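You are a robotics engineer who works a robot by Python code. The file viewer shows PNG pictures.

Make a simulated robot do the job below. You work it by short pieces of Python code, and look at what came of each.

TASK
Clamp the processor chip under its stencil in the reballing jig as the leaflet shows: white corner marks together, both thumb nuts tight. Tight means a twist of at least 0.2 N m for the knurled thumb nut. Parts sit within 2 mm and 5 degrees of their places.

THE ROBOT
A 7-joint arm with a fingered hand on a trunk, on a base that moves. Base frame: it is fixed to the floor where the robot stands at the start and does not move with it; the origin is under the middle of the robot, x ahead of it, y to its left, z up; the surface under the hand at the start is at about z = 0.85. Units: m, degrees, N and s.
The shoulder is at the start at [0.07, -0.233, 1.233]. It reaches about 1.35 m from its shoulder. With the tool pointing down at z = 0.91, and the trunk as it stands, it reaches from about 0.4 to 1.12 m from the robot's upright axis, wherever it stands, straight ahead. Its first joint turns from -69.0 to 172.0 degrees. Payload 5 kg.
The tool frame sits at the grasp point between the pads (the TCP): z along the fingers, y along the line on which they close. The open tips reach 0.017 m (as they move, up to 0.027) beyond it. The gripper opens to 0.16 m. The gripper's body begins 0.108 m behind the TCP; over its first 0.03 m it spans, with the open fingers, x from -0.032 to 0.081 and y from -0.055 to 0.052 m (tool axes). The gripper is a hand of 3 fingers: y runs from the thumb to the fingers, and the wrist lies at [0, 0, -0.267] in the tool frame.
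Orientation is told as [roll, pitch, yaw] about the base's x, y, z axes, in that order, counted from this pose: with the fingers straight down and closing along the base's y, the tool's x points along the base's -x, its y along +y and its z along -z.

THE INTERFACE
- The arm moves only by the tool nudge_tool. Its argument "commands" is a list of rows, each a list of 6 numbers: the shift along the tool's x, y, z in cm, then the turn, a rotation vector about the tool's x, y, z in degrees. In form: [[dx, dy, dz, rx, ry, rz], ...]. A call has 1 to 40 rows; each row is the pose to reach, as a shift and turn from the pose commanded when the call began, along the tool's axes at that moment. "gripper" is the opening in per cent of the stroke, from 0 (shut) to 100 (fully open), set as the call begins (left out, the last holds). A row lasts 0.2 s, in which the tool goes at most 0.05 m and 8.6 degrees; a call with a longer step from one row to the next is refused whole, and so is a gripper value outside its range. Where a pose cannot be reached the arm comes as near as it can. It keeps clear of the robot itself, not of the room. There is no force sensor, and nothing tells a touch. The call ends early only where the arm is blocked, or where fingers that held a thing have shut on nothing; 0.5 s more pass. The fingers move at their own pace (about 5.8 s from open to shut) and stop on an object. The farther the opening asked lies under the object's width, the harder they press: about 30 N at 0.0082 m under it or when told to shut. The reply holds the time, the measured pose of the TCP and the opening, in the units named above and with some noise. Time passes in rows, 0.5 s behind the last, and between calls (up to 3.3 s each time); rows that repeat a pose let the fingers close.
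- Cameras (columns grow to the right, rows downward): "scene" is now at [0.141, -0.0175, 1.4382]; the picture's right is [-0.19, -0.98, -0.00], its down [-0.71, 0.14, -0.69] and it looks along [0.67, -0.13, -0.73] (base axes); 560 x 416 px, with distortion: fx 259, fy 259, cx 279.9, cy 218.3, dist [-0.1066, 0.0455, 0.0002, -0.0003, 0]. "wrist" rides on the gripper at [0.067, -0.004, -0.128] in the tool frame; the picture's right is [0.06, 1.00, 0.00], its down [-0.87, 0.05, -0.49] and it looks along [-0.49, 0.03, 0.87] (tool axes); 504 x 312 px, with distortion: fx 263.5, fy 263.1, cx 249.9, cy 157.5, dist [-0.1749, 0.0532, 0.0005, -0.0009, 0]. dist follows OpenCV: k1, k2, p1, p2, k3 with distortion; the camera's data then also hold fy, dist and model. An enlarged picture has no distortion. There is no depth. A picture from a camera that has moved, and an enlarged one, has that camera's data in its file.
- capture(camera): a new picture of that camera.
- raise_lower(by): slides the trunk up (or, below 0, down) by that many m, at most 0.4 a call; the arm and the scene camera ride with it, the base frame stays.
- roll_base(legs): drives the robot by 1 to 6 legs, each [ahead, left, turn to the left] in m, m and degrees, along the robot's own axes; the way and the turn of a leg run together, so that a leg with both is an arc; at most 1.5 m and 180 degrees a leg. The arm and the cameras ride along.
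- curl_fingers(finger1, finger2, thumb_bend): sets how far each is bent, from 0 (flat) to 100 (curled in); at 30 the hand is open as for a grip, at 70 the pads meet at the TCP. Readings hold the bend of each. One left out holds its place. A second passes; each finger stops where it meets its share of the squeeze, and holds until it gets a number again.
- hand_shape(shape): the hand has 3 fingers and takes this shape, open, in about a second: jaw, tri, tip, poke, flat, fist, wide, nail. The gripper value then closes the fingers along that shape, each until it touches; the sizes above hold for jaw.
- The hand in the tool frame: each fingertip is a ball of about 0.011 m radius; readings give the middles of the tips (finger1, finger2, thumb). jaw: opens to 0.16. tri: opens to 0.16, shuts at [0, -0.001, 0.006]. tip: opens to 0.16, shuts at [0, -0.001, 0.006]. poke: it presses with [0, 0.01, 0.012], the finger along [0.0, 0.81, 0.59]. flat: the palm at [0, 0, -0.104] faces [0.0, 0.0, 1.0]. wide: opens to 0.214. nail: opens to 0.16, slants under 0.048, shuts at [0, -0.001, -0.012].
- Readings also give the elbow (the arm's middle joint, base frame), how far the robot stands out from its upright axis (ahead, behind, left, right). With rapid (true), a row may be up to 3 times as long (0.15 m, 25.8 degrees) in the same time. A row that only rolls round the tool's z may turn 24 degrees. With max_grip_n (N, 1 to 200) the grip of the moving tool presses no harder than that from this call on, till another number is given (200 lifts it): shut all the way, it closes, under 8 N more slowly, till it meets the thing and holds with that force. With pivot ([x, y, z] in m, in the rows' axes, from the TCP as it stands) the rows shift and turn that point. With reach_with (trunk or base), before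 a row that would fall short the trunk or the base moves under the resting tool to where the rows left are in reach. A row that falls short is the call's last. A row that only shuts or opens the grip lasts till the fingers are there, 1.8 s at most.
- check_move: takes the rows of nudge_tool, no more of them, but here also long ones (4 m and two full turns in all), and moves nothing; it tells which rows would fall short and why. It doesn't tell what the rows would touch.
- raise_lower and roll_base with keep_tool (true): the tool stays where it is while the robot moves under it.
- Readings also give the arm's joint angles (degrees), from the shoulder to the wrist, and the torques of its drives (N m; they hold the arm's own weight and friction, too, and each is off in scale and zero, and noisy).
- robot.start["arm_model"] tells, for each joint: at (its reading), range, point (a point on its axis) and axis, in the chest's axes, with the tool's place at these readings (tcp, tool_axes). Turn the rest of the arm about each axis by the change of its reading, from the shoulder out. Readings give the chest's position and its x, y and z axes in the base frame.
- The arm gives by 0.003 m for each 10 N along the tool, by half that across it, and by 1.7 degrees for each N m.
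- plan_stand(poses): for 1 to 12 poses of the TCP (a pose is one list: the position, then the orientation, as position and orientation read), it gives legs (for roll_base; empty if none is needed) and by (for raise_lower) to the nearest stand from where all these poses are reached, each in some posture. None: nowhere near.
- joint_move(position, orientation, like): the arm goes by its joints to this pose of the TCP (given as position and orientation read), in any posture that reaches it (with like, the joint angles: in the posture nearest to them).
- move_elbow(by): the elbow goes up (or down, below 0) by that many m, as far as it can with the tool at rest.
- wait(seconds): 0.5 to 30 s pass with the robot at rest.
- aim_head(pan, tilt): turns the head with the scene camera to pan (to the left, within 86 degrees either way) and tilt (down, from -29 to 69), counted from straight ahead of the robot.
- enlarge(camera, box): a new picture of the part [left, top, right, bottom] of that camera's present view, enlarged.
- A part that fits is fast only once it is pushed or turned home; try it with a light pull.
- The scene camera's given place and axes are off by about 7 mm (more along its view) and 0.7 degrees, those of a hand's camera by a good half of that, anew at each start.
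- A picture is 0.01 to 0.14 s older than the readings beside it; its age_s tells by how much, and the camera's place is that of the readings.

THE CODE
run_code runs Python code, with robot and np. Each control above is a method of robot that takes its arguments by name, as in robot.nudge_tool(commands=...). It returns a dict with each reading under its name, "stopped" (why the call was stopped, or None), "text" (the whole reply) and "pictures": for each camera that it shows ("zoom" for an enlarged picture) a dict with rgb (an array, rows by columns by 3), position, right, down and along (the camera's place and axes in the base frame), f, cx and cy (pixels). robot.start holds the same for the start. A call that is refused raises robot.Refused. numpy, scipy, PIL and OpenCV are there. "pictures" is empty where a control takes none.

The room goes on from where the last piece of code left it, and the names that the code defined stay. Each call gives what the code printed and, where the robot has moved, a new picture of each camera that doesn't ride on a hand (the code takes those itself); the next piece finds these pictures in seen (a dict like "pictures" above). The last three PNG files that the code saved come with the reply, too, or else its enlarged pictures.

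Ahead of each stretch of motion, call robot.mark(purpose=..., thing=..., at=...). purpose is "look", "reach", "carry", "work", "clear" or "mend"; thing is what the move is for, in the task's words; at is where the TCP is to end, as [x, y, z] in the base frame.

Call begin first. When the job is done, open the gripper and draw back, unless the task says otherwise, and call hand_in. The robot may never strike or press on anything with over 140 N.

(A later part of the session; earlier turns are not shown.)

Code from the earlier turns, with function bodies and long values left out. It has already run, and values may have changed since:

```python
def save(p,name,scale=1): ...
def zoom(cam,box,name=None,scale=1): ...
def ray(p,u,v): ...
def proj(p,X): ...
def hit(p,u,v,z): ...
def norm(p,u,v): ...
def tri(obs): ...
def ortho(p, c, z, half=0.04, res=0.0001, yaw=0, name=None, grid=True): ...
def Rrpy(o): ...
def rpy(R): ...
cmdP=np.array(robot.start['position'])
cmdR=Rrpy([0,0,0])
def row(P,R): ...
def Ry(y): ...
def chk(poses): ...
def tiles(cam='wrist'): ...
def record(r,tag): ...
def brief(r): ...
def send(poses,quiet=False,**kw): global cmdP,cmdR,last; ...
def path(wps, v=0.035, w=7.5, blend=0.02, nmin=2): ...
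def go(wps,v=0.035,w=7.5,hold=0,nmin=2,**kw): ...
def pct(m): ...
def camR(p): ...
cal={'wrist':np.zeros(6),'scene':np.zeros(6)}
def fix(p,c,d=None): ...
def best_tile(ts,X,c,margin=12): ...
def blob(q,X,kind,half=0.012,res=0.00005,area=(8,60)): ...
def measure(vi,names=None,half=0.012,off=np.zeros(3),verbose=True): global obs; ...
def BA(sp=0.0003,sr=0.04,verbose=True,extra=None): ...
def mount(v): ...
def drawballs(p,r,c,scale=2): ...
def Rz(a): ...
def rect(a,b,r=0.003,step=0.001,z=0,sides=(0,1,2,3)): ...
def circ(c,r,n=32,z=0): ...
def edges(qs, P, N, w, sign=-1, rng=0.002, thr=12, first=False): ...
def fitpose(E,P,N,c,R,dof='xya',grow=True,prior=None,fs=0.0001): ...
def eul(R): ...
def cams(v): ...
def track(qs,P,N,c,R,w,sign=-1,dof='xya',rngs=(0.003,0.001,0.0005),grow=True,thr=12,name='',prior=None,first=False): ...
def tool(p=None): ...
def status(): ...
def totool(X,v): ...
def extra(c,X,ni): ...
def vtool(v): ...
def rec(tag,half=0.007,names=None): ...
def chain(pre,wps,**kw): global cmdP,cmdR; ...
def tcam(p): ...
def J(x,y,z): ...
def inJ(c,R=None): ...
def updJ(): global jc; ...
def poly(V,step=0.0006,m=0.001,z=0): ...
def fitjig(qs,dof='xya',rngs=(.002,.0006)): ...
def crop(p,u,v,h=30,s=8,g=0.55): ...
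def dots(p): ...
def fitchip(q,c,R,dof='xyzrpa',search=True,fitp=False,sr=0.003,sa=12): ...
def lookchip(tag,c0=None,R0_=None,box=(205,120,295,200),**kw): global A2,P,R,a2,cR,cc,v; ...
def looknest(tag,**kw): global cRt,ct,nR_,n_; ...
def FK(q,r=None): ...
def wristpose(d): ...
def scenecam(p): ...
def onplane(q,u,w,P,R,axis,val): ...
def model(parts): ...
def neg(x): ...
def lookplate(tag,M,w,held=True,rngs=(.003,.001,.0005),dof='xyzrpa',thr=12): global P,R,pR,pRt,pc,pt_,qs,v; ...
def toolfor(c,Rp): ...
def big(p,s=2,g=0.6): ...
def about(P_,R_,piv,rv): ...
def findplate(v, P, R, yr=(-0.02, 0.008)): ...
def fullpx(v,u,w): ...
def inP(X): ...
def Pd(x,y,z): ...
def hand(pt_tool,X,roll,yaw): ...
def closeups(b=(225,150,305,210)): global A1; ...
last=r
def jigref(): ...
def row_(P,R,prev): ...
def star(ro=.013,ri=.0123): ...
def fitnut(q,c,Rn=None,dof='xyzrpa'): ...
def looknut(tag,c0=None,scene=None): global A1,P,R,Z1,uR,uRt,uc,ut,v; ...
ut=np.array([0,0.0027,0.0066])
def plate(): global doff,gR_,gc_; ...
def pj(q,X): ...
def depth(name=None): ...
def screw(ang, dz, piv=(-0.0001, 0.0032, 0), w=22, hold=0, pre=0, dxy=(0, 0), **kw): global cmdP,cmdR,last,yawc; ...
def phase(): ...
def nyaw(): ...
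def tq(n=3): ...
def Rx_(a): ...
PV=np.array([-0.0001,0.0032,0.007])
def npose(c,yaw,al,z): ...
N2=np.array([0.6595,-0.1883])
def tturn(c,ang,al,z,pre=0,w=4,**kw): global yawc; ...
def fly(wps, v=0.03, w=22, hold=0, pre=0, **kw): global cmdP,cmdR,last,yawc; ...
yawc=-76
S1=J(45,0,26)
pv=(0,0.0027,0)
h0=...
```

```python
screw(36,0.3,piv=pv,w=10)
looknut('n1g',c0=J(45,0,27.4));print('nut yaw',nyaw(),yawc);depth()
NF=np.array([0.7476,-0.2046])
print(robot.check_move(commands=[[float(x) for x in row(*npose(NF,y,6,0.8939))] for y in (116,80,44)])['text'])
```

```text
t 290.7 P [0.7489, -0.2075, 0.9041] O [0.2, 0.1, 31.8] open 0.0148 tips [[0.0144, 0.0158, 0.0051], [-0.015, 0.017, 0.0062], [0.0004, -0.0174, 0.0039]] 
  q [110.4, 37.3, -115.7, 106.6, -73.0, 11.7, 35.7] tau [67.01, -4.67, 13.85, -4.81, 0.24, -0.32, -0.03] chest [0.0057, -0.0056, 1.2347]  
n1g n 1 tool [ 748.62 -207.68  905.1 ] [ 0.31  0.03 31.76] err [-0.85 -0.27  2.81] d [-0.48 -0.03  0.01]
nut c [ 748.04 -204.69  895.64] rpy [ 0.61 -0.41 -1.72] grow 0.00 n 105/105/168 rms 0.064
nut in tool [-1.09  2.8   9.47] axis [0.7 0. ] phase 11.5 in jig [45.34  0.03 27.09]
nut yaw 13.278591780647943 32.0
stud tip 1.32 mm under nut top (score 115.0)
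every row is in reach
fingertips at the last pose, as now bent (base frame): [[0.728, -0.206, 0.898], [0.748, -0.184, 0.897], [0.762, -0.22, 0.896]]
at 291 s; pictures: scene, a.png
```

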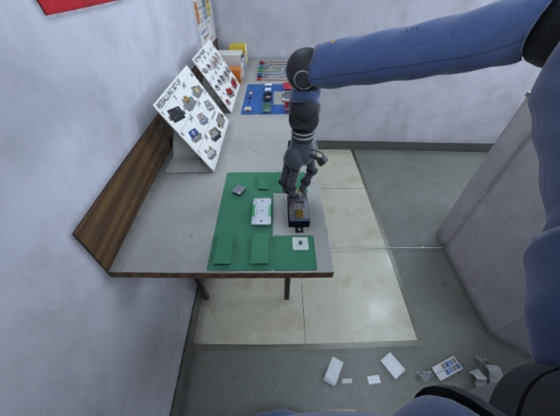

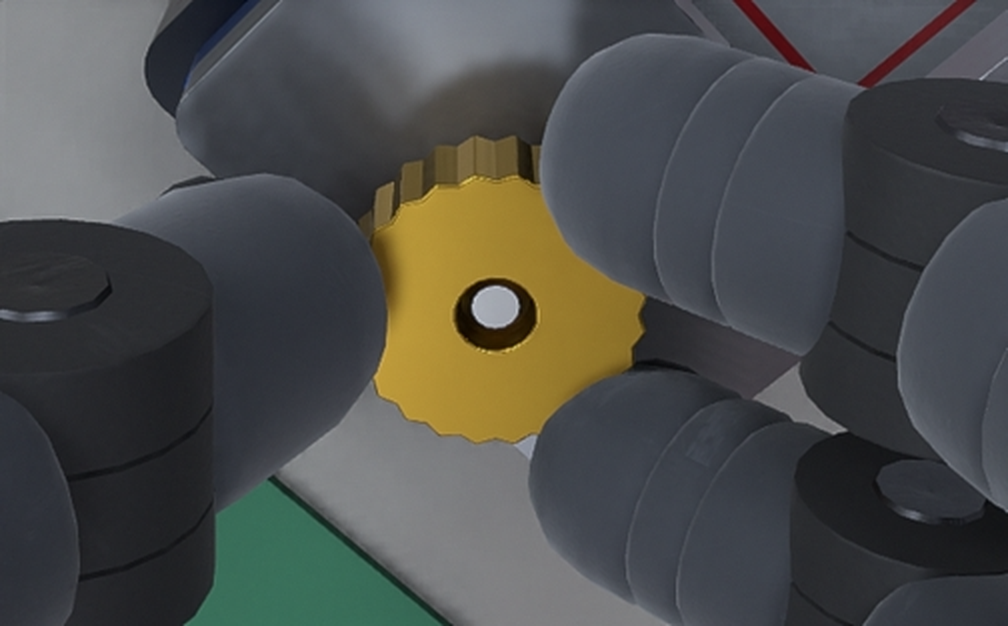

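```python
ps=[(cmdP+np.array([0,0,0.001]),cmdR),(cmdP+np.array([0,0,0.0018]),cmdR),(cmdP+np.array([0,0,0.002]),cmdR)]
vel=np.r_[0.35,0.75,np.ones(8),0.8,0.5,0.2];s=np.cumsum(vel)/vel.sum()
ps+=[npose(NF,32+84*t,6*t,0.8972-0.0033*t**2) for t in s]
send(ps,gripper=pct(0.027));yawc=116
looknut('n1h',c0=J(45,0,27.4),scene=[270,175,320,212]);print('nut yaw',nyaw(),yawc);tq(3)
```

```text
t 295.0 P [0.7506, -0.203, 0.9016] O [5.8, 0.0, 116.0] open 0.0266 tips [[0.0143, 0.024, 0.0056], [-0.0146, 0.0242, 0.0069], [0.0002, -0.0259, 0.0046]] 
  q [114.8, 31.3, -124.3, 102.8, -69.8, 19.6, -48.7] tau [72.84, -3.2, 11.81, -2.77, -0.04, 0.17, 0.23] chest [0.006, -0.0053, 1.2337]  
n1h n 3 tool [ 751.42 -203.    902.07] [  5.82  -0.13 115.99] err [ 0.25 -0.03  1.54] d [-0.19  0.21  0.12]
nut c [ 747.56 -204.35  896.2 ] rpy [ 0.55  0.13 -1.45] grow 0.00 n 168/168/168 rms 0.039
nut in tool [-0.47  3.44  6.25] axis [0.4 5.9] phase 2.6 in jig [44.8   0.28 27.65]
nut yaw 13.547507715172408 116
tau7 [0.23, 0.0, -0.04, 0.13] mean 0.08 lag -0.15 z 0.9012
at 296 s; pictures: scene, a.png, b.png
```

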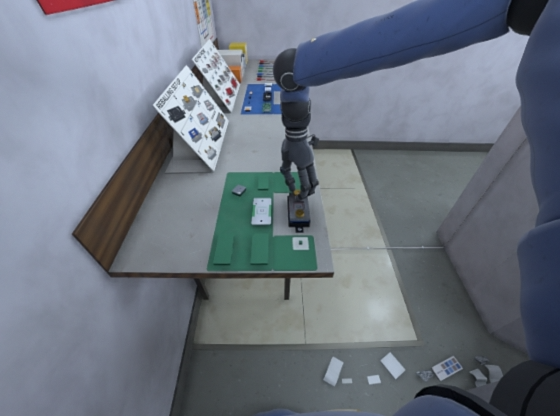

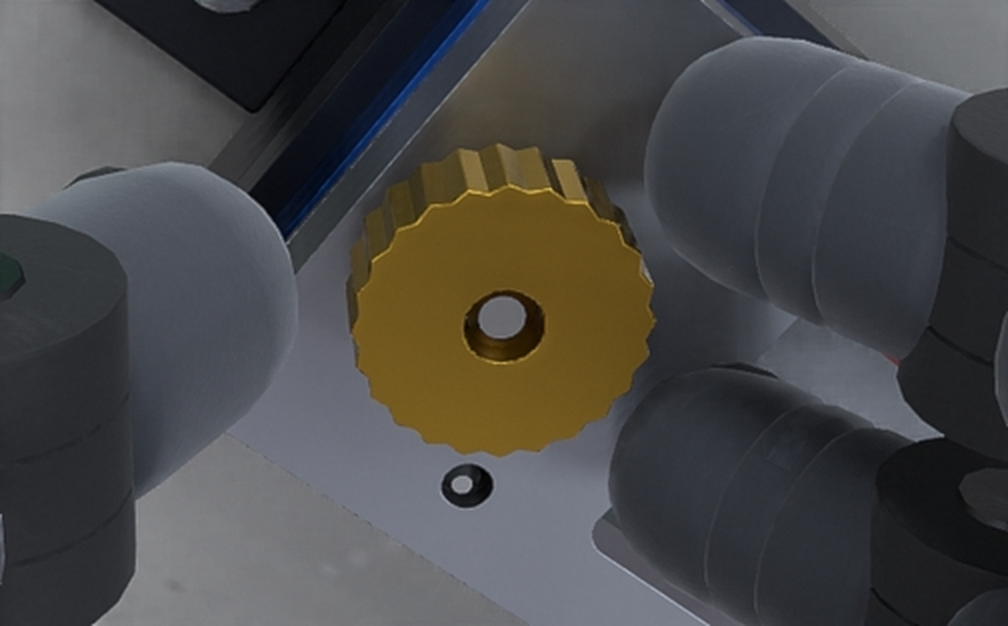

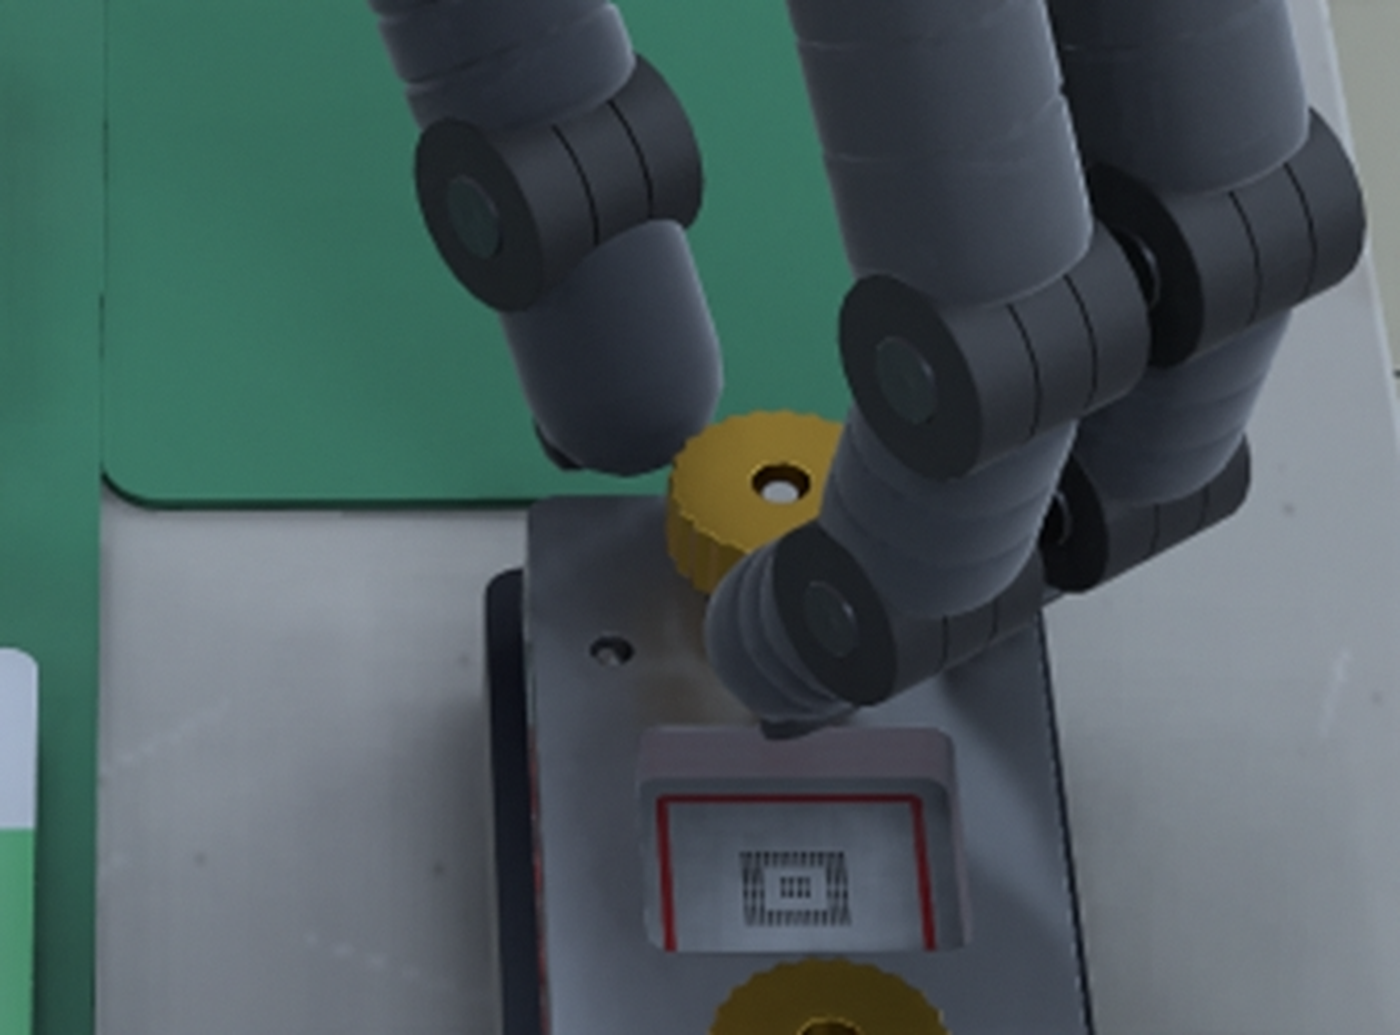

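```python
y0=nyaw();tot=0
for i in range(3):
    tturn(NF,12,6,0.8935,pre=3 if i==0 else 0,**(dict(gripper=0,max_grip_n=35) if i==0 else {}))
    looknut('n1i%d'%i,c0=J(45,0,27.3));dy=(y0-nyaw()+1.5)%15-1.5;y0=nyaw();tot+=dy;print('== yaw',yawc,'nut turned %.1f total %.1f'%(dy,tot));tq(2 if i<2 else 4)
    if last['stopped'] or dy<3 or ut[2]>0.0085: break
```

```text
t 298.8 P [0.7512, -0.2023, 0.9001] O [5.7, -0.2, 104.2] open 0.0137 tips [[0.0157, 0.0161, 0.0062], [-0.0152, 0.0166, 0.006], [0.0006, -0.0174, 0.0037]] 
  q [113.6, 32.5, -122.5, 102.4, -70.6, 19.6, -38.0] tau [72.92, -1.53, 10.9, -5.36, -0.89, 0.13, -0.13] chest [0.0062, -0.0049, 1.2338]  
n1i0 n 3 tool [ 751.95 -203.34  901.63] [  5.82  -0.13 104.25] err [0.52 0.41 1.5 ] d [ 0.06 -0.37 -0.6 ]
nut c [ 747.41 -204.44  896.57] rpy [ 0.42  0.01 -5.72] grow 0.00 n 106/106/168 rms 0.058
nut in tool [-0.04  4.13  5.51] axis [0.3 5.9] phase 10.0 in jig [44.68  0.16 28.02]
== yaw 104 nut turned 4.3 total 4.3
tau7 [-0.13, 0.25, 0.31] mean 0.14 lag 0.20 z 0.9001
t 300.9 P [0.753, -0.2034, 0.9017] O [6.3, 0.1, 92.3] open 0.0136 tips [[0.0157, 0.0161, 0.0062], [-0.0151, 0.0165, 0.0057], [0.0006, -0.0174, 0.0037]] 
  q [113.0, 33.1, -121.7, 102.0, -70.9, 20.2, -26.9] tau [70.24, -2.63, 11.41, -2.46, -0.95, 0.49, 0.26] chest [0.0062, -0.0051, 1.2338]  
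n1i1 n 4 tool [ 752.3  -204.54  901.55] [ 6.19  0.05 92.31] err [0.78 0.02 1.42] d [-0.73  0.    0.42]
nut c [ 747.4  -204.42  895.67] rpy [0.85 0.12 0.16] grow 0.00 n 106/106/168 rms 0.063
nut in tool [-0.32  4.23  6.37] axis [0.9 6.1] phase 12.9 in jig [44.66  0.18 27.12]
== yaw 92 nut turned 9.1 total 13.4
tau7 [0.26, 0.34, 0.33] mean 0.31 lag 0.23 z 0.9017
t 303.0 P [0.752, -0.2065, 0.9013] O [6.1, 0.0, 80.4] open 0.0137 tips [[0.0149, 0.0138, 0.0056], [-0.0149, 0.0197, 0.0059], [0.0006, -0.0174, 0.0037]] 
  q [112.0, 34.7, -119.9, 102.2, -71.4, 19.4, -15.6] tau [71.73, -5.24, 13.75, -2.63, 0.83, 0.68, 0.32] chest [0.0064, -0.0052, 1.2349]  
n1i2 n 3 tool [ 751.95 -207.76  902.15] [ 5.91 -0.05 80.36] err [ 0.51 -2.38  2.02] d [-0.04 -0.28  0.29]
nut c [ 747.45 -204.64  896.18] rpy [ 0.63 -0.08  0.59] grow 0.00 n 99/99/168 rms 0.056
nut in tool [-2.32  4.32  6.45] axis [0.6 5.9] phase 10.2 in jig [44.75 -0.03 27.63]
== yaw 80 nut turned -0.4 total 13.0
tau7 [0.32, 0.56, 0.02, 0.39, 0.33] mean 0.32 lag 0.32 z 0.9013
at 305 s; pictures: scene, a.png
```

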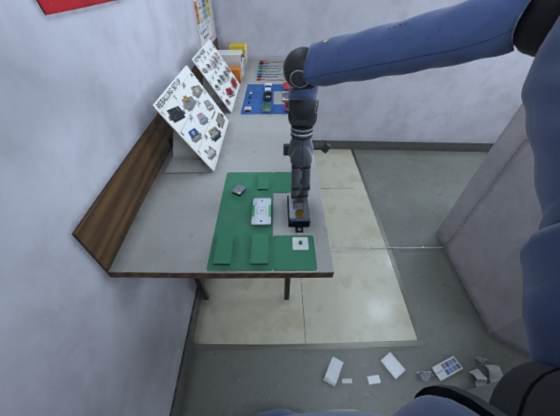

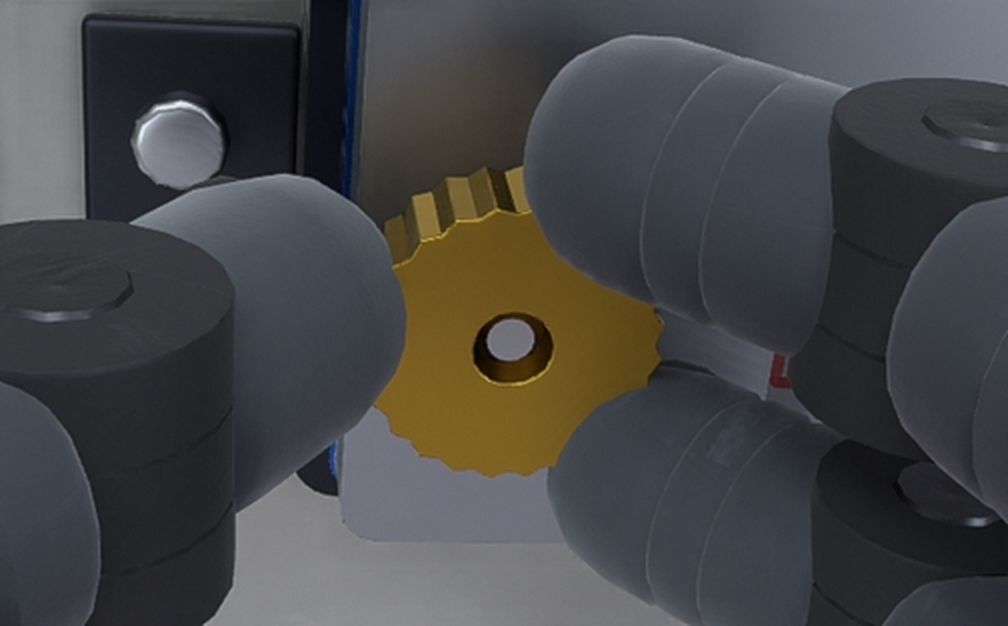

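```python
def tturn2(c,ang,al,z,px,py=None,pre=0,w=4,**kw):
    global yawc,PV
    n=max(2,int(np.ceil(abs(ang)/w))+1);p0=PV.copy();p1=np.array([px,p0[1] if py is None else py,p0[2]]);ps=[(cmdP,cmdR)]*pre
    for t in (1-np.cos(np.linspace(0.35,np.pi,n+1)[1:]))/2:
        PV=p0+(p1-p0)*t;ps.append(npose(c,yawc-ang*t,al,z))
    send(ps,**kw);yawc-=ang
tturn2(NF,12,6,0.8932,0.002)
looknut('n1j',c0=J(45,0,27.3));dy=(y0-nyaw()+1.5)%15-1.5;y0=nyaw();tot+=dy;print('== yaw',yawc,'nut turned %.1f total %.1f'%(dy,tot));tq(5)
```

```text
t 306.1 P [0.7517, -0.2076, 0.9009] O [6.3, 0.1, 68.3] open 0.0136 tips [[0.0149, 0.0138, 0.0056], [-0.0149, 0.0197, 0.0059], [0.0, -0.0168, 0.0041]] 
  q [110.8, 35.8, -118.1, 102.2, -72.2, 19.1, -4.2] tau [70.18, -8.58, 17.63, -2.47, 2.47, 0.81, 0.56] chest [0.0062, -0.0057, 1.2349]  
n1j n 2 tool [ 751.45 -207.93  901.48] [ 6.27  0.21 68.35] err [-0.53 -3.72  1.66] d [ 0.2  -0.63 -0.57]
nut c [ 747.76 -204.01  895.74] rpy [ 0.59 -0.06 -7.72] grow 0.00 n 101/101/168 rms 0.064
nut in tool [-2.3   4.23  6.23] axis [0.8 6.2] phase 13.9 in jig [44.94  0.65 27.19]
== yaw 68 nut turned 8.3 total 21.3
tau7 [0.56, 0.39, 0.46, 0.38, 0.44, 0.78] mean 0.50 lag 0.30 z 0.9009
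at 309 s; pictures: scene, a.png
```

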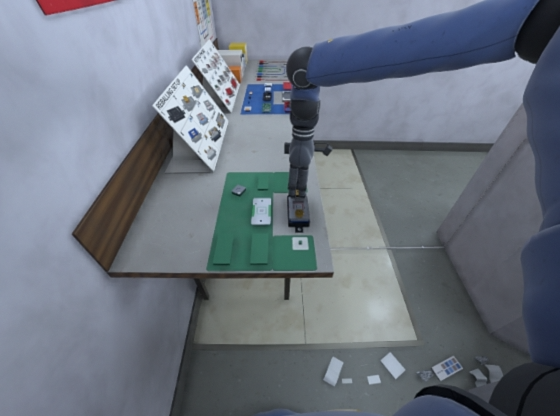

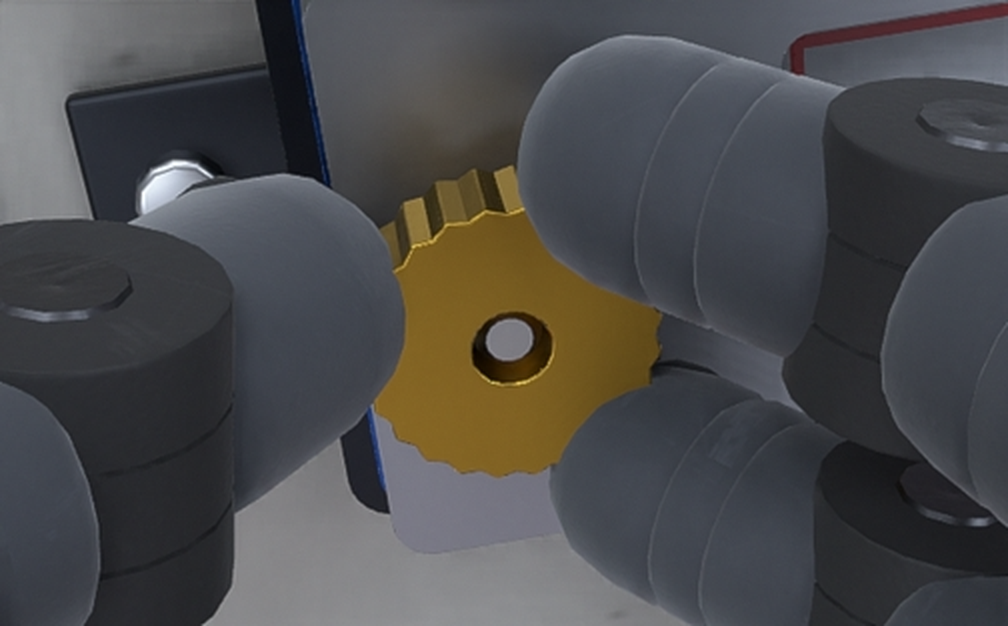

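```python
tturn2(NF,13,6,0.8931,0.0037)
looknut('n1k',c0=J(45,0,27.3));dy=(y0-nyaw()+1.5)%15-1.5;y0=nyaw();tot+=dy;print('== yaw',yawc,'nut turned %.1f total %.1f'%(dy,tot));tq(7)
```

```text
t 309.9 P [0.7502, -0.2079, 0.9021] O [5.8, 0.2, 55.4] open 0.0132 tips [[0.0149, 0.0138, 0.0056], [-0.0149, 0.0197, 0.0059], [0.0, -0.0168, 0.0041]] 
  q [110.1, 37.0, -116.8, 103.0, -72.0, 17.8, 8.8] tau [73.27, -9.64, 18.61, -4.94, 4.15, -0.06, 0.58] chest [0.0053, -0.0052, 1.2353]  
n1k n 3 tool [ 750.34 -208.57  901.73] [ 5.76  0.25 55.42] err [-2.59 -4.76  2.  ] d [-0.21 -0.42 -0.13]
nut c [ 747.35 -204.26  896.13] rpy [ 0.23 -0.35 -3.32] grow 0.00 n 103/103/168 rms 0.065
nut in tool [-1.87  4.32  6.06] axis [0.6 5.9] phase 1.3 in jig [44.58  0.32 27.58]
== yaw 55 nut turned 10.6 total 31.9
tau7 [0.58, 0.73, 0.76, 0.72, 0.63, 0.81, 0.87, 0.79] mean 0.74 lag 0.40 z 0.902
at 313 s; pictures: scene, a.png
```

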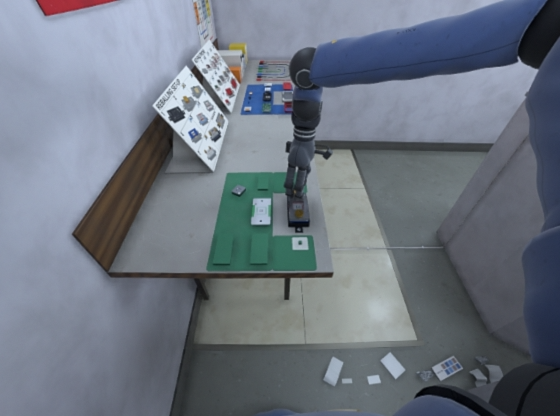

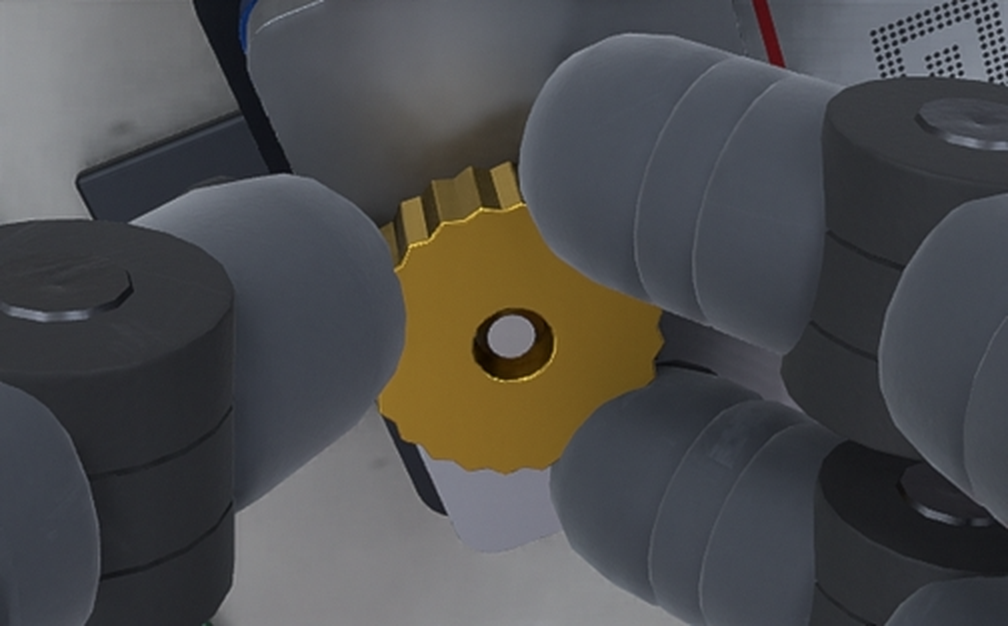

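```python
robot.mark(purpose='clear',thing='thumb nut',at=[float(x) for x in npose(NF,45,5,0.917)[0]])
ps=[]
for px in (0.001,-0.001,-0.001):
    PV=np.array([px,0.0034,0.007]);ps.append(npose(NF,55,6,0.894))
PV=np.array([-0.0001,0.0034,0.007])
ps+=[npose(NF,55,6,0.8965)]
send(ps,gripper=pct(0.030))
looknut('n1rel',c0=J(45,0,27.3));print('nut yaw',nyaw(),'was',y0)
robot.mark(purpose='reach',thing='thumb nut',at=[float(x) for x in npose(N2,-61,6,0.8937)[0]])
go([npose(NF+0.03*(N2-NF),37,6,0.916),npose((NF+N2)/2,-3,6,0.923),npose(N2+0.03*(NF-N2),-43,6,0.916),npose(N2,-58,6,0.901),npose(N2,-61,6,0.8937)],v=0.011,w=8,hold=1);yawc=-61
SX=-45;looknut('n2ba',c0=J(-45,0,27.3),scene=[270,180,330,230]);y0=nyaw();tot=0;print('nut yaw',y0)
```

```text
t 314.7 P [0.7505, -0.2073, 0.9051] O [5.8, 0.1, 54.9] open 0.0318 tips [[0.0145, 0.0271, 0.0055], [-0.0151, 0.0267, 0.0057], [0.0004, -0.0268, 0.0044]] 
  q [110.3, 37.4, -116.6, 103.3, -72.1, 17.8, 9.4] tau [71.41, -3.14, 13.32, -2.21, 0.0, 0.85, 0.13] chest [0.0064, -0.0046, 1.2354]  
n1rel n 3 tool [ 750.99 -208.23  905.26] [ 5.71  0.11 54.85] err [ 0.07 -1.19  2.15] d [ 0.42 -0.64  1.05]
nut c [ 747.86 -204.54  896.67] rpy [ 0.39 -0.42 -2.57] grow 0.00 n 168/168/168 rms 0.044
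nut in tool [-1.24  3.81  9.01] axis [0.7 5.8] phase 2.6 in jig [45.14  0.14 28.12]
nut yaw 12.42831683226486 was 11.677706881434188
t 318.4 P [0.6572, -0.1897, 0.9009] O [5.9, 0.1, -61.1] open 0.0311 tips [[0.0144, 0.0259, 0.0065], [-0.015, 0.0258, 0.006], [0.0004, -0.0268, 0.0044]] 
  q [108.6, 43.8, -110.8, 123.4, -72.5, 2.4, 139.4] tau [62.23, -2.52, 13.81, -1.62, 0.24, 0.19, 0.03] chest [0.0065, -0.0043, 1.2356]  
n2ba n 2 tool [ 656.43 -190.19  901.22] [  5.85   0.24 -61.06] err [0.57 0.01 0.92] d [0.29 0.68 0.52]
nut c [ 659.51 -188.11  896.09] rpy [-0.01  0.19 -4.77] grow 0.00 n 168/168/168 rms 0.038
nut in tool [0.31 3.17 5.49] axis [0.1 6. ] phase 11.3 in jig [-44.73   0.25  27.54]
nut yaw 10.231607231911273
at 318 s; pictures: scene, a.png, b.png
```

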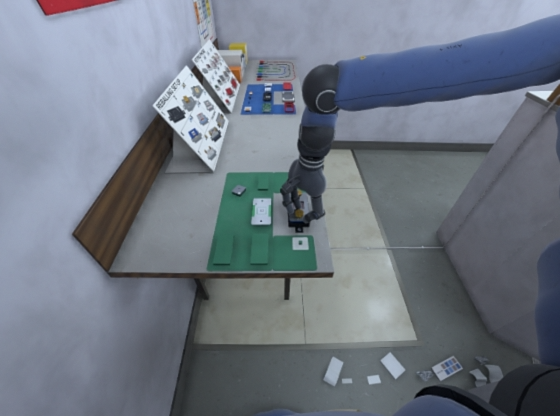

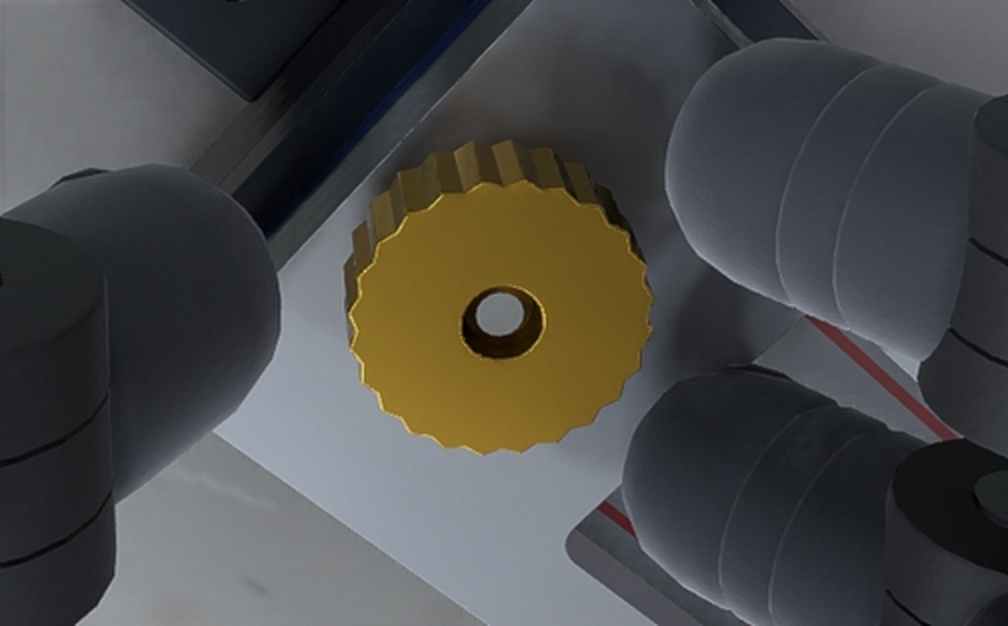

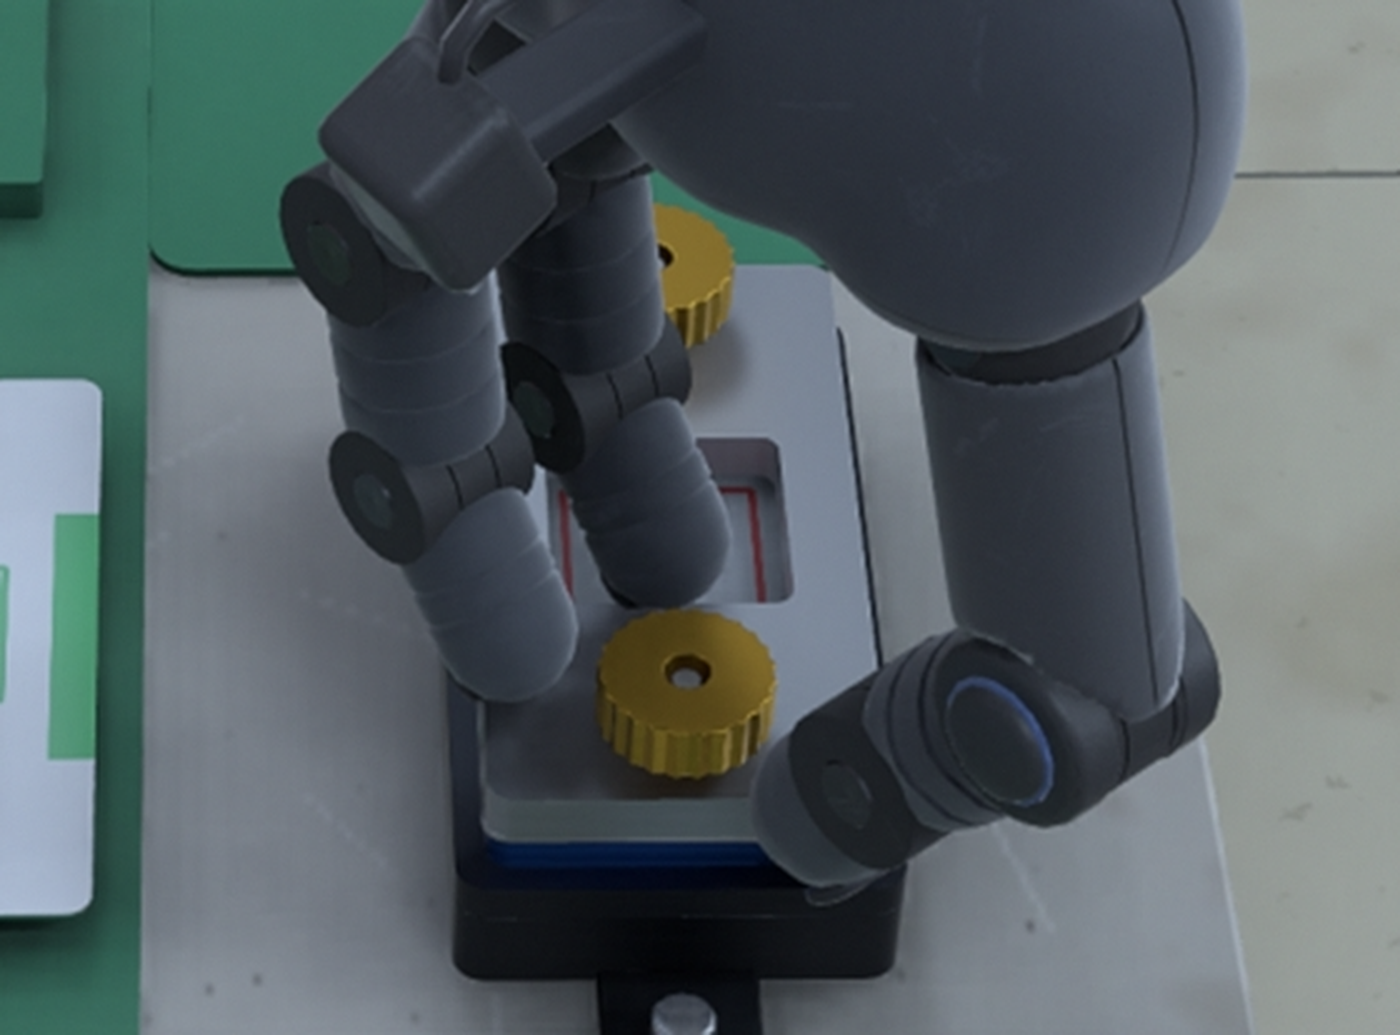

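```python
robot.mark(purpose='work',thing='thumb nut',at=[float(x) for x in npose(N2,-90,6,0.8935)[0]])
tturn2(N2,20,6,0.8935,0.002,pre=4,gripper=0,max_grip_n=35)
looknut('n2bb',c0=J(-45,0,27.3));dy=(y0-nyaw()+1.5)%15-1.5;y0=nyaw();tot+=dy;print('== yaw',yawc,'nut turned %.1f total %.1f'%(dy,tot));tq(5)
```

```text
t 321.6 P [0.6558, -0.1906, 0.9012] O [6.2, 0.1, -80.8] open 0.0148 tips [[0.0151, 0.0168, 0.0065], [-0.0157, 0.015, 0.006], [0.0001, -0.0167, 0.0042]] 
  q [111.2, 41.9, -114.2, 124.2, -71.3, 1.5, 161.0] tau [63.7, -3.8, 12.93, -3.24, -0.84, -0.53, 0.47] chest [0.005, -0.0048, 1.2345]  
n2bb n 1 tool [ 654.84 -189.91  901.61] [  6.2    0.05 -80.8 ] err [-0.91  1.    1.5 ] d [-0.45  0.29 -0.32]
nut c [ 658.87 -188.32  896.3 ] rpy [-0.08 -0.08  6.  ] grow 0.00 n 104/104/168 rms 0.058
nut in tool [0.92 3.63 5.73] axis [0.1 6.1] phase 11.8 in jig [-45.32  -0.08  27.75]
== yaw -81 nut turned 4.2 total 4.2
tau7 [0.47, 0.49, 0.25, 0.42, 0.48, 0.63] mean 0.46 lag 0.28 z 0.9012
at 324 s; pictures: scene, a.png
```

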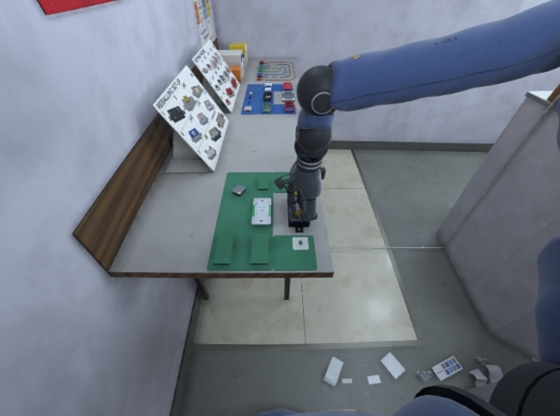

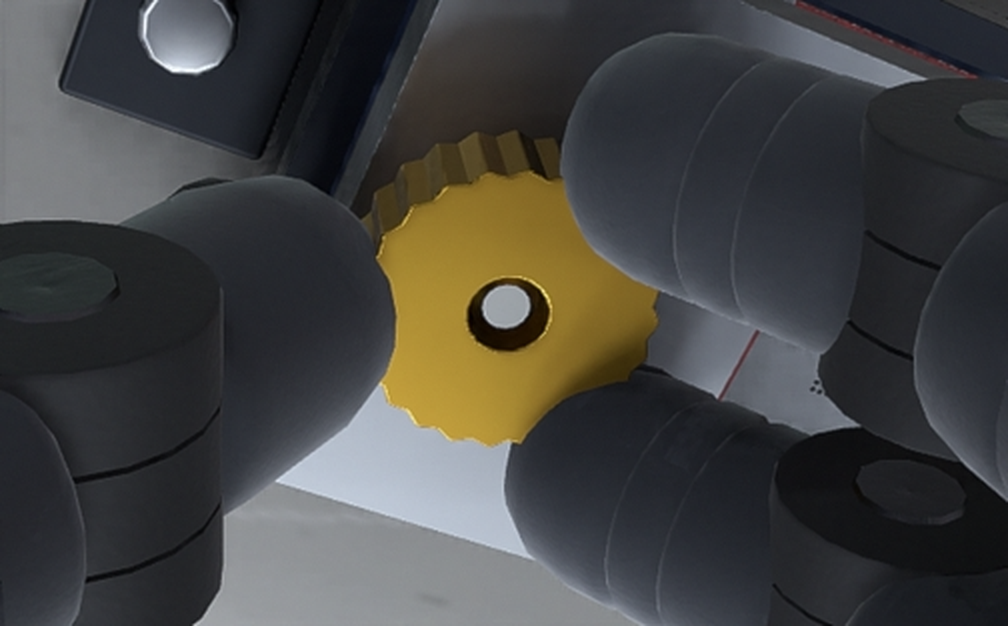

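```python
tturn2(N2,10,6,0.8933,0.003)
looknut('n2bc',c0=J(-45,0,27.3));dy=(y0-nyaw()+1.5)%15-1.5;y0=nyaw();tot+=dy;print('== yaw',yawc,'nut turned %.1f total %.1f'%(dy,tot));tq(6)
```

```text
t 325.3 P [0.655, -0.1897, 0.9016] O [5.8, 0.1, -90.3] open 0.0147 tips [[0.0151, 0.0168, 0.0065], [-0.0157, 0.015, 0.006], [0.0, -0.0178, 0.0038]] 
  q [111.3, 41.1, -114.2, 124.0, -72.2, 1.7, 171.0] tau [63.16, -3.02, 9.85, -4.98, -1.98, -1.15, 0.69] chest [0.0047, -0.0046, 1.2342]  
n2bc n 0 tool [ 655.4  -189.53  901.15] [  5.77   0.09 -90.24] err [0.07 1.69 1.25] d [0. 0. 0.]
nut c [ 659.64 -188.74  895.58] rpy [-0.22  0.35  1.79] grow 0.00 n 109/109/168 rms 0.069
nut in tool [0.81 3.65 5.98] axis [0.3 6.1] phase 2.0 in jig [-44.49  -0.35  27.03]
== yaw -91 nut turned 4.2 total 8.4
tau7 [0.69, 0.51, 0.61, 0.62, 0.59, 0.62, 0.63] mean 0.61 lag 0.70 z 0.9016
at 328 s; pictures: scene, a.png
```

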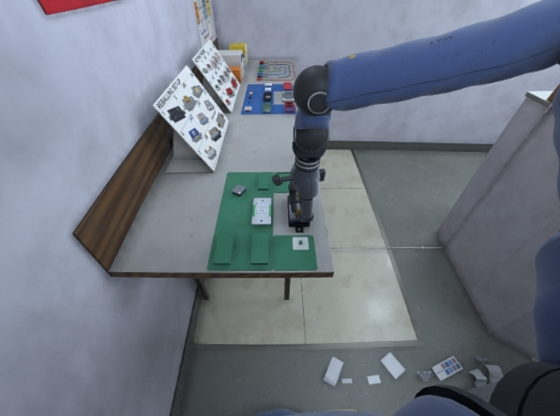

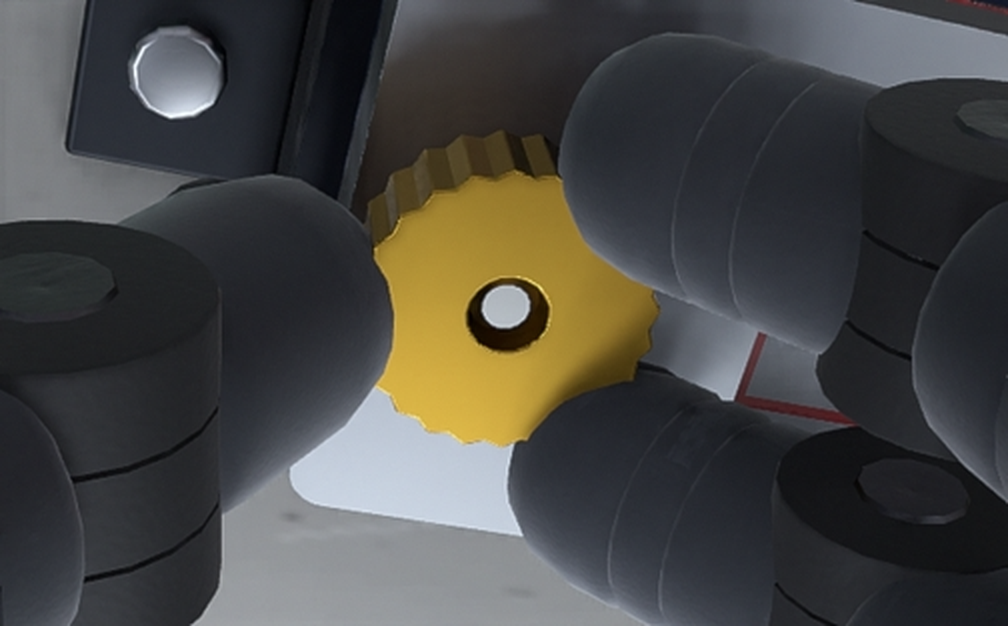

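```python
Pe=np.array([0.665,-0.195,1.04])
robot.mark(purpose='clear',thing='thumb nut',at=[float(x) for x in Pe])
ps=[]
for px in (0.0015,0.0005,0.0003):
    PV=np.array([px,0.0034,0.007]);ps.append(npose(N2,-91,6,0.894))
ps+=[npose(N2,-91,6,0.8965),npose(N2,-91,6,0.904),npose(N2,-90,5.5,0.918)]
Pa=ps[-1][0]
ps+=[(Pa+(Pe-Pa)*t,Ry(-90+5*t)@Rx_(-5.5*(1-t))) for t in (0.2,0.45,0.7,0.9,1.0)]
send(ps,gripper=pct(0.07),max_grip_n=200);yawc=-85
v,P,R=rec('final')
Zf=zoom('wrist',[190,45,340,140],'a.png',2.5);zf=fix(Zf,cal['wrist'],v.get('d'))
for sx in (-45,45):
    try:
        c_,R_=fitnut(zf,J(sx,0,27.3),dof='xya');print(inJ(c_),eul(R_)[2]%15)
    except Exception as e: print('fit',e)
st=plate()
A1=zoom('scene',[268,182,330,232],'b.png',2.5);A2=zoom('scene',[195,160,345,280],'c.png',2.5)
```

```text
t 331.0 P [0.6638, -0.1955, 1.0407] O [-0.2, 0.0, -85.4] open 0.0695 tips [[0.0157, 0.0451, 0.0066], [-0.0155, 0.0459, 0.0065], [0.0003, -0.0458, 0.0047]] 
  q [126.9, 38.6, -118.0, 118.7, -73.5, 22.8, 161.8] tau [61.27, -6.64, 13.1, -5.91, -0.1, 0.03, 0.19] chest [0.0051, -0.0051, 1.2343]  
final n 1 tool [ 664.64 -195.95 1039.67] [ -0.15   0.07 -85.36] err [-0.36 -0.95 -0.33] d [-0.46  1.29 -0.02]
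nut c [ 659.63 -188.14  895.85] rpy [0.   0.   2.45] grow 0.00 n 168/168/168 rms 0.020
[-44.6    0.24  27.3 ] 2.4501078765288242
nut c [ 748.07 -204.47  895.85] rpy [ 0.    0.   -2.47] grow 0.00 n 126/126/168 rms 0.025
[45.33  0.25 27.3 ] 12.527498936520491
w 0.00 n 129/130/142 rms 0.094 plate [ 0.12 -0.12 14.9 ] [ 0.    0.   -0.05] | nut top rel stud [ 0.65 -0.45 27.03] bottom [ 0.58 -0.52 14.03]
at 331 s; pictures: scene, a.png, b.png, c.png
```

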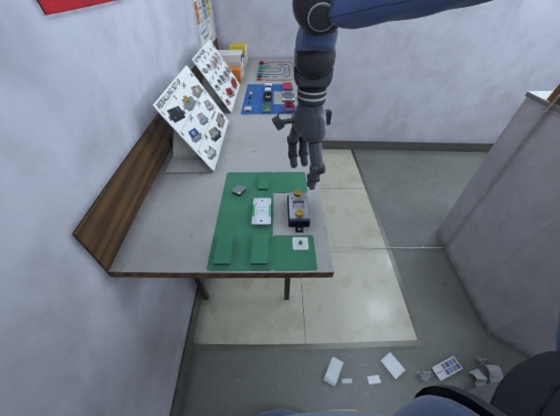

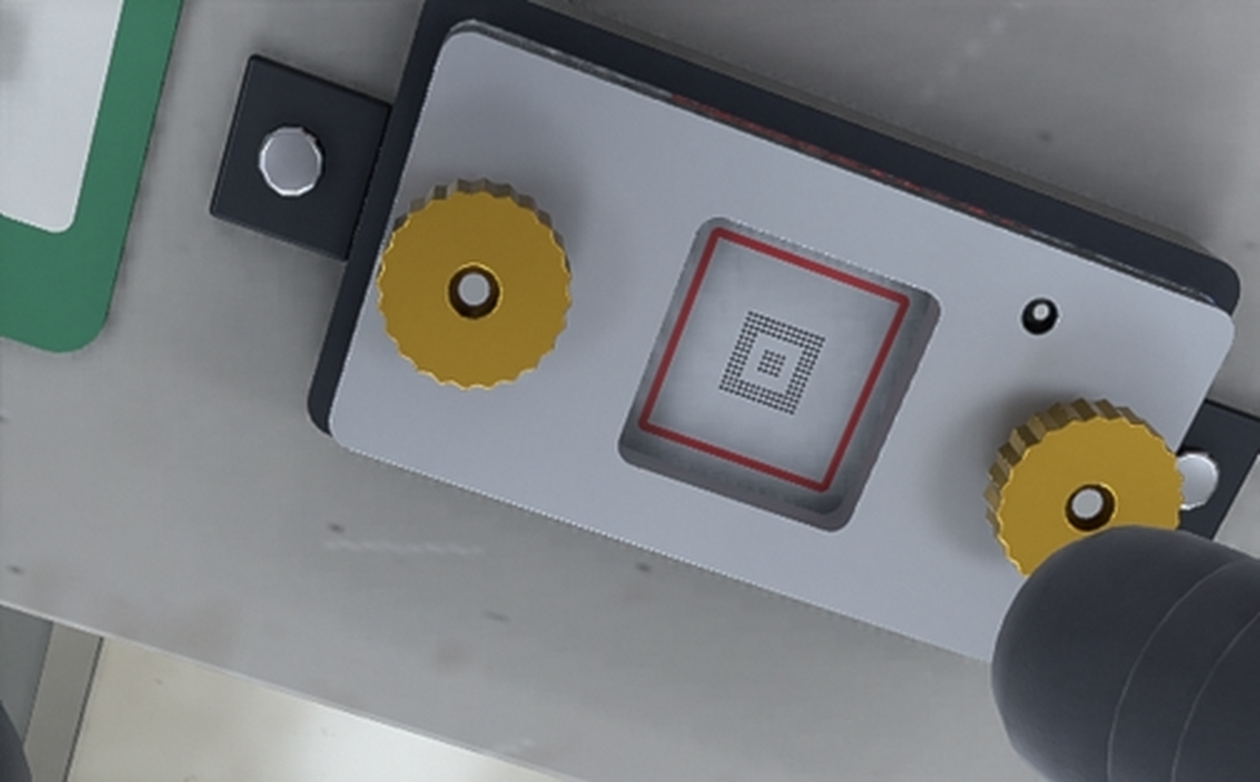

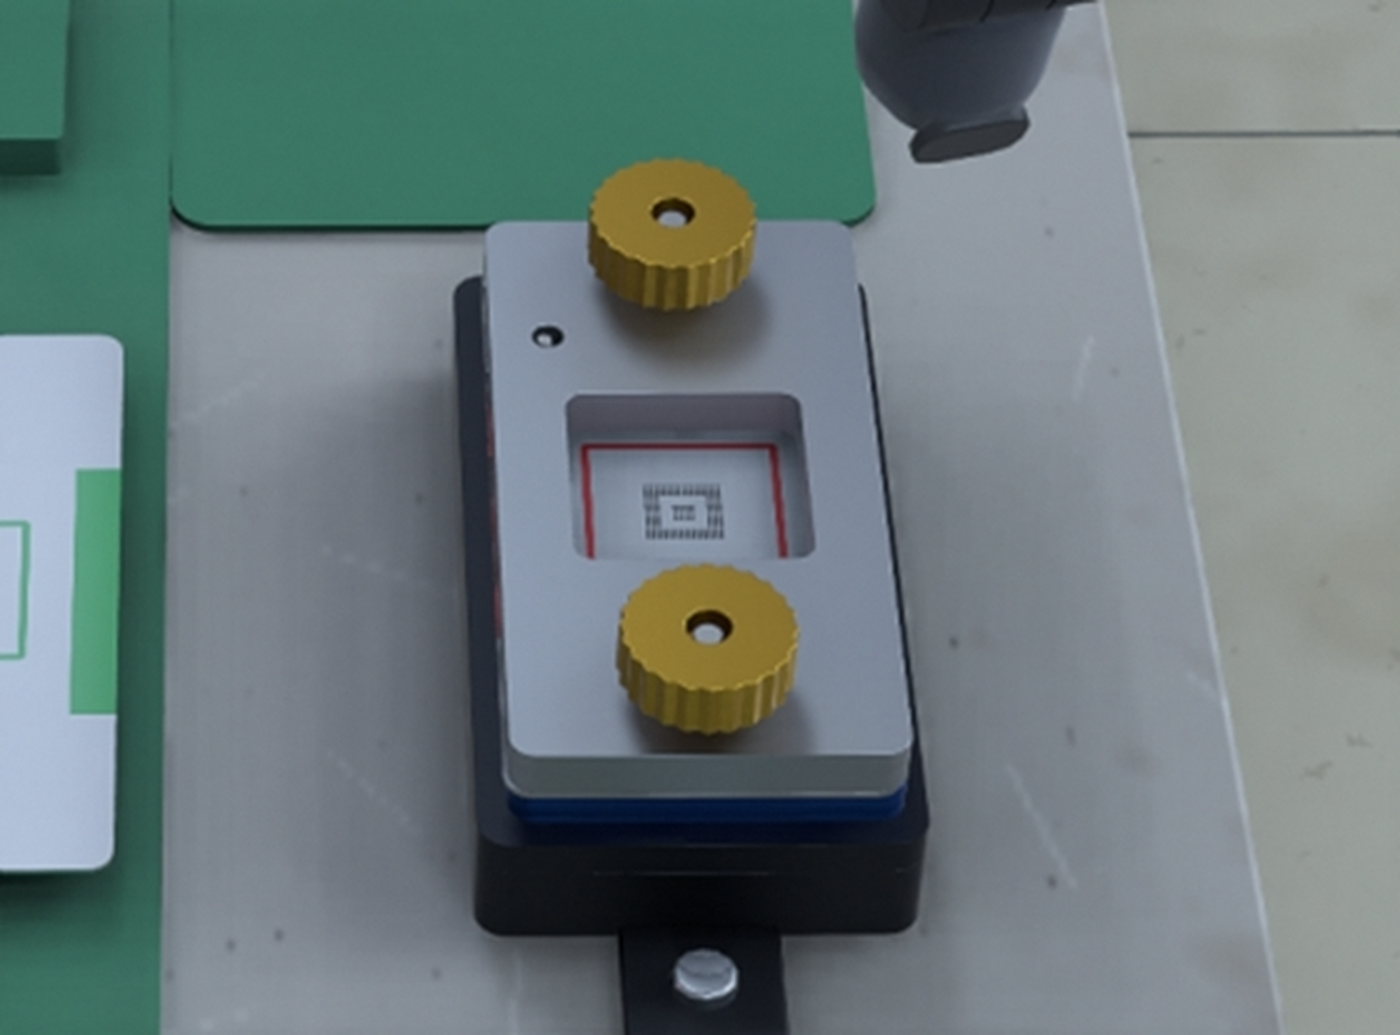

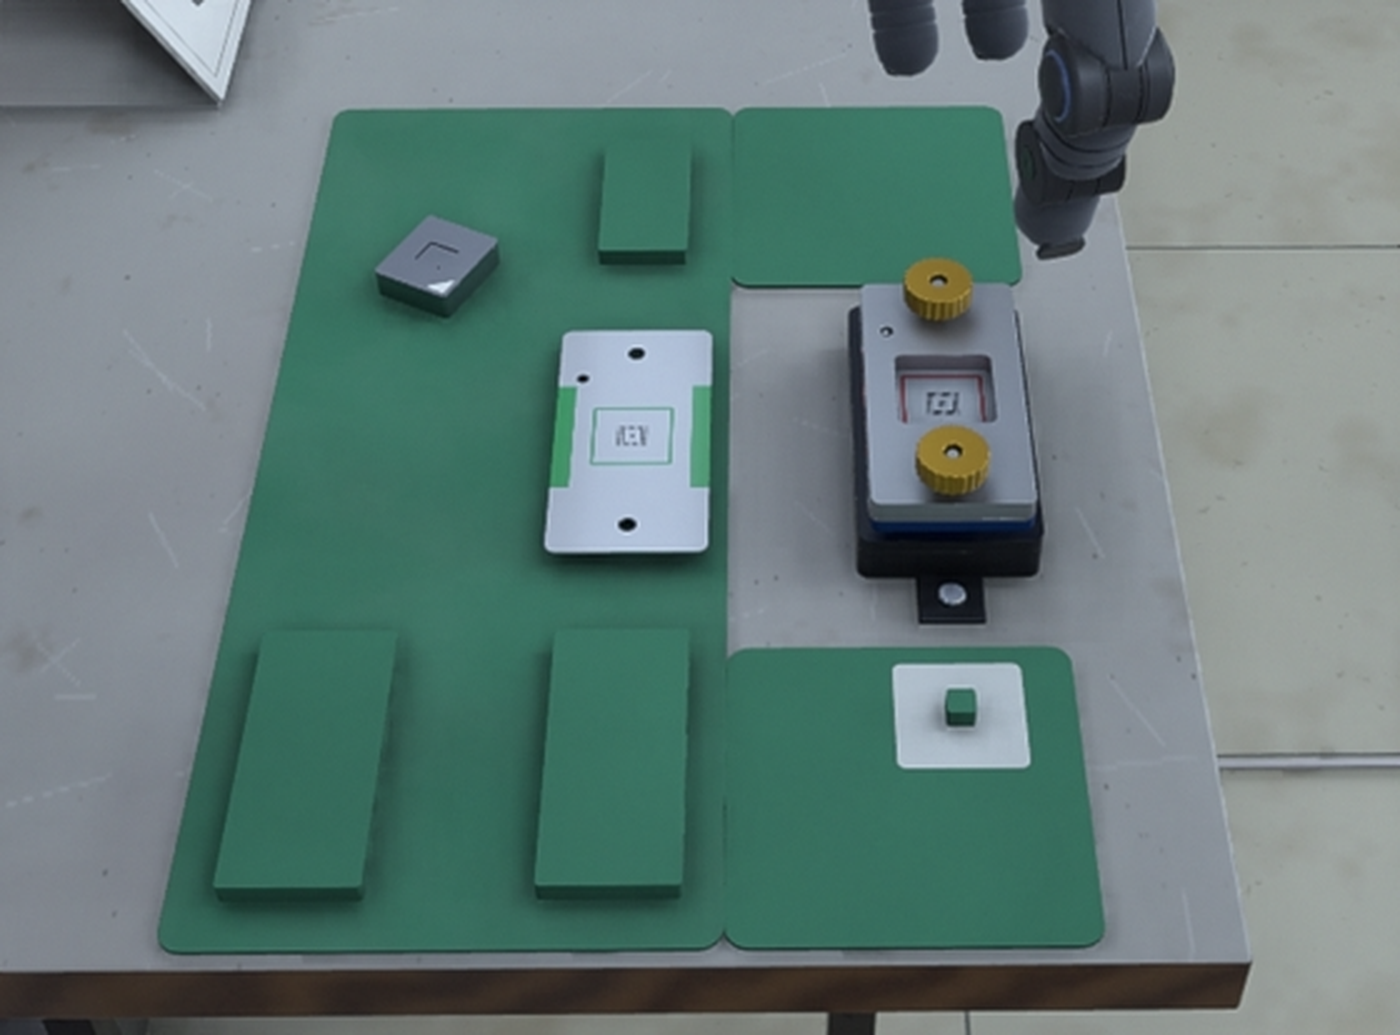

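Request:
hand_in()

```text
Handed in.
```

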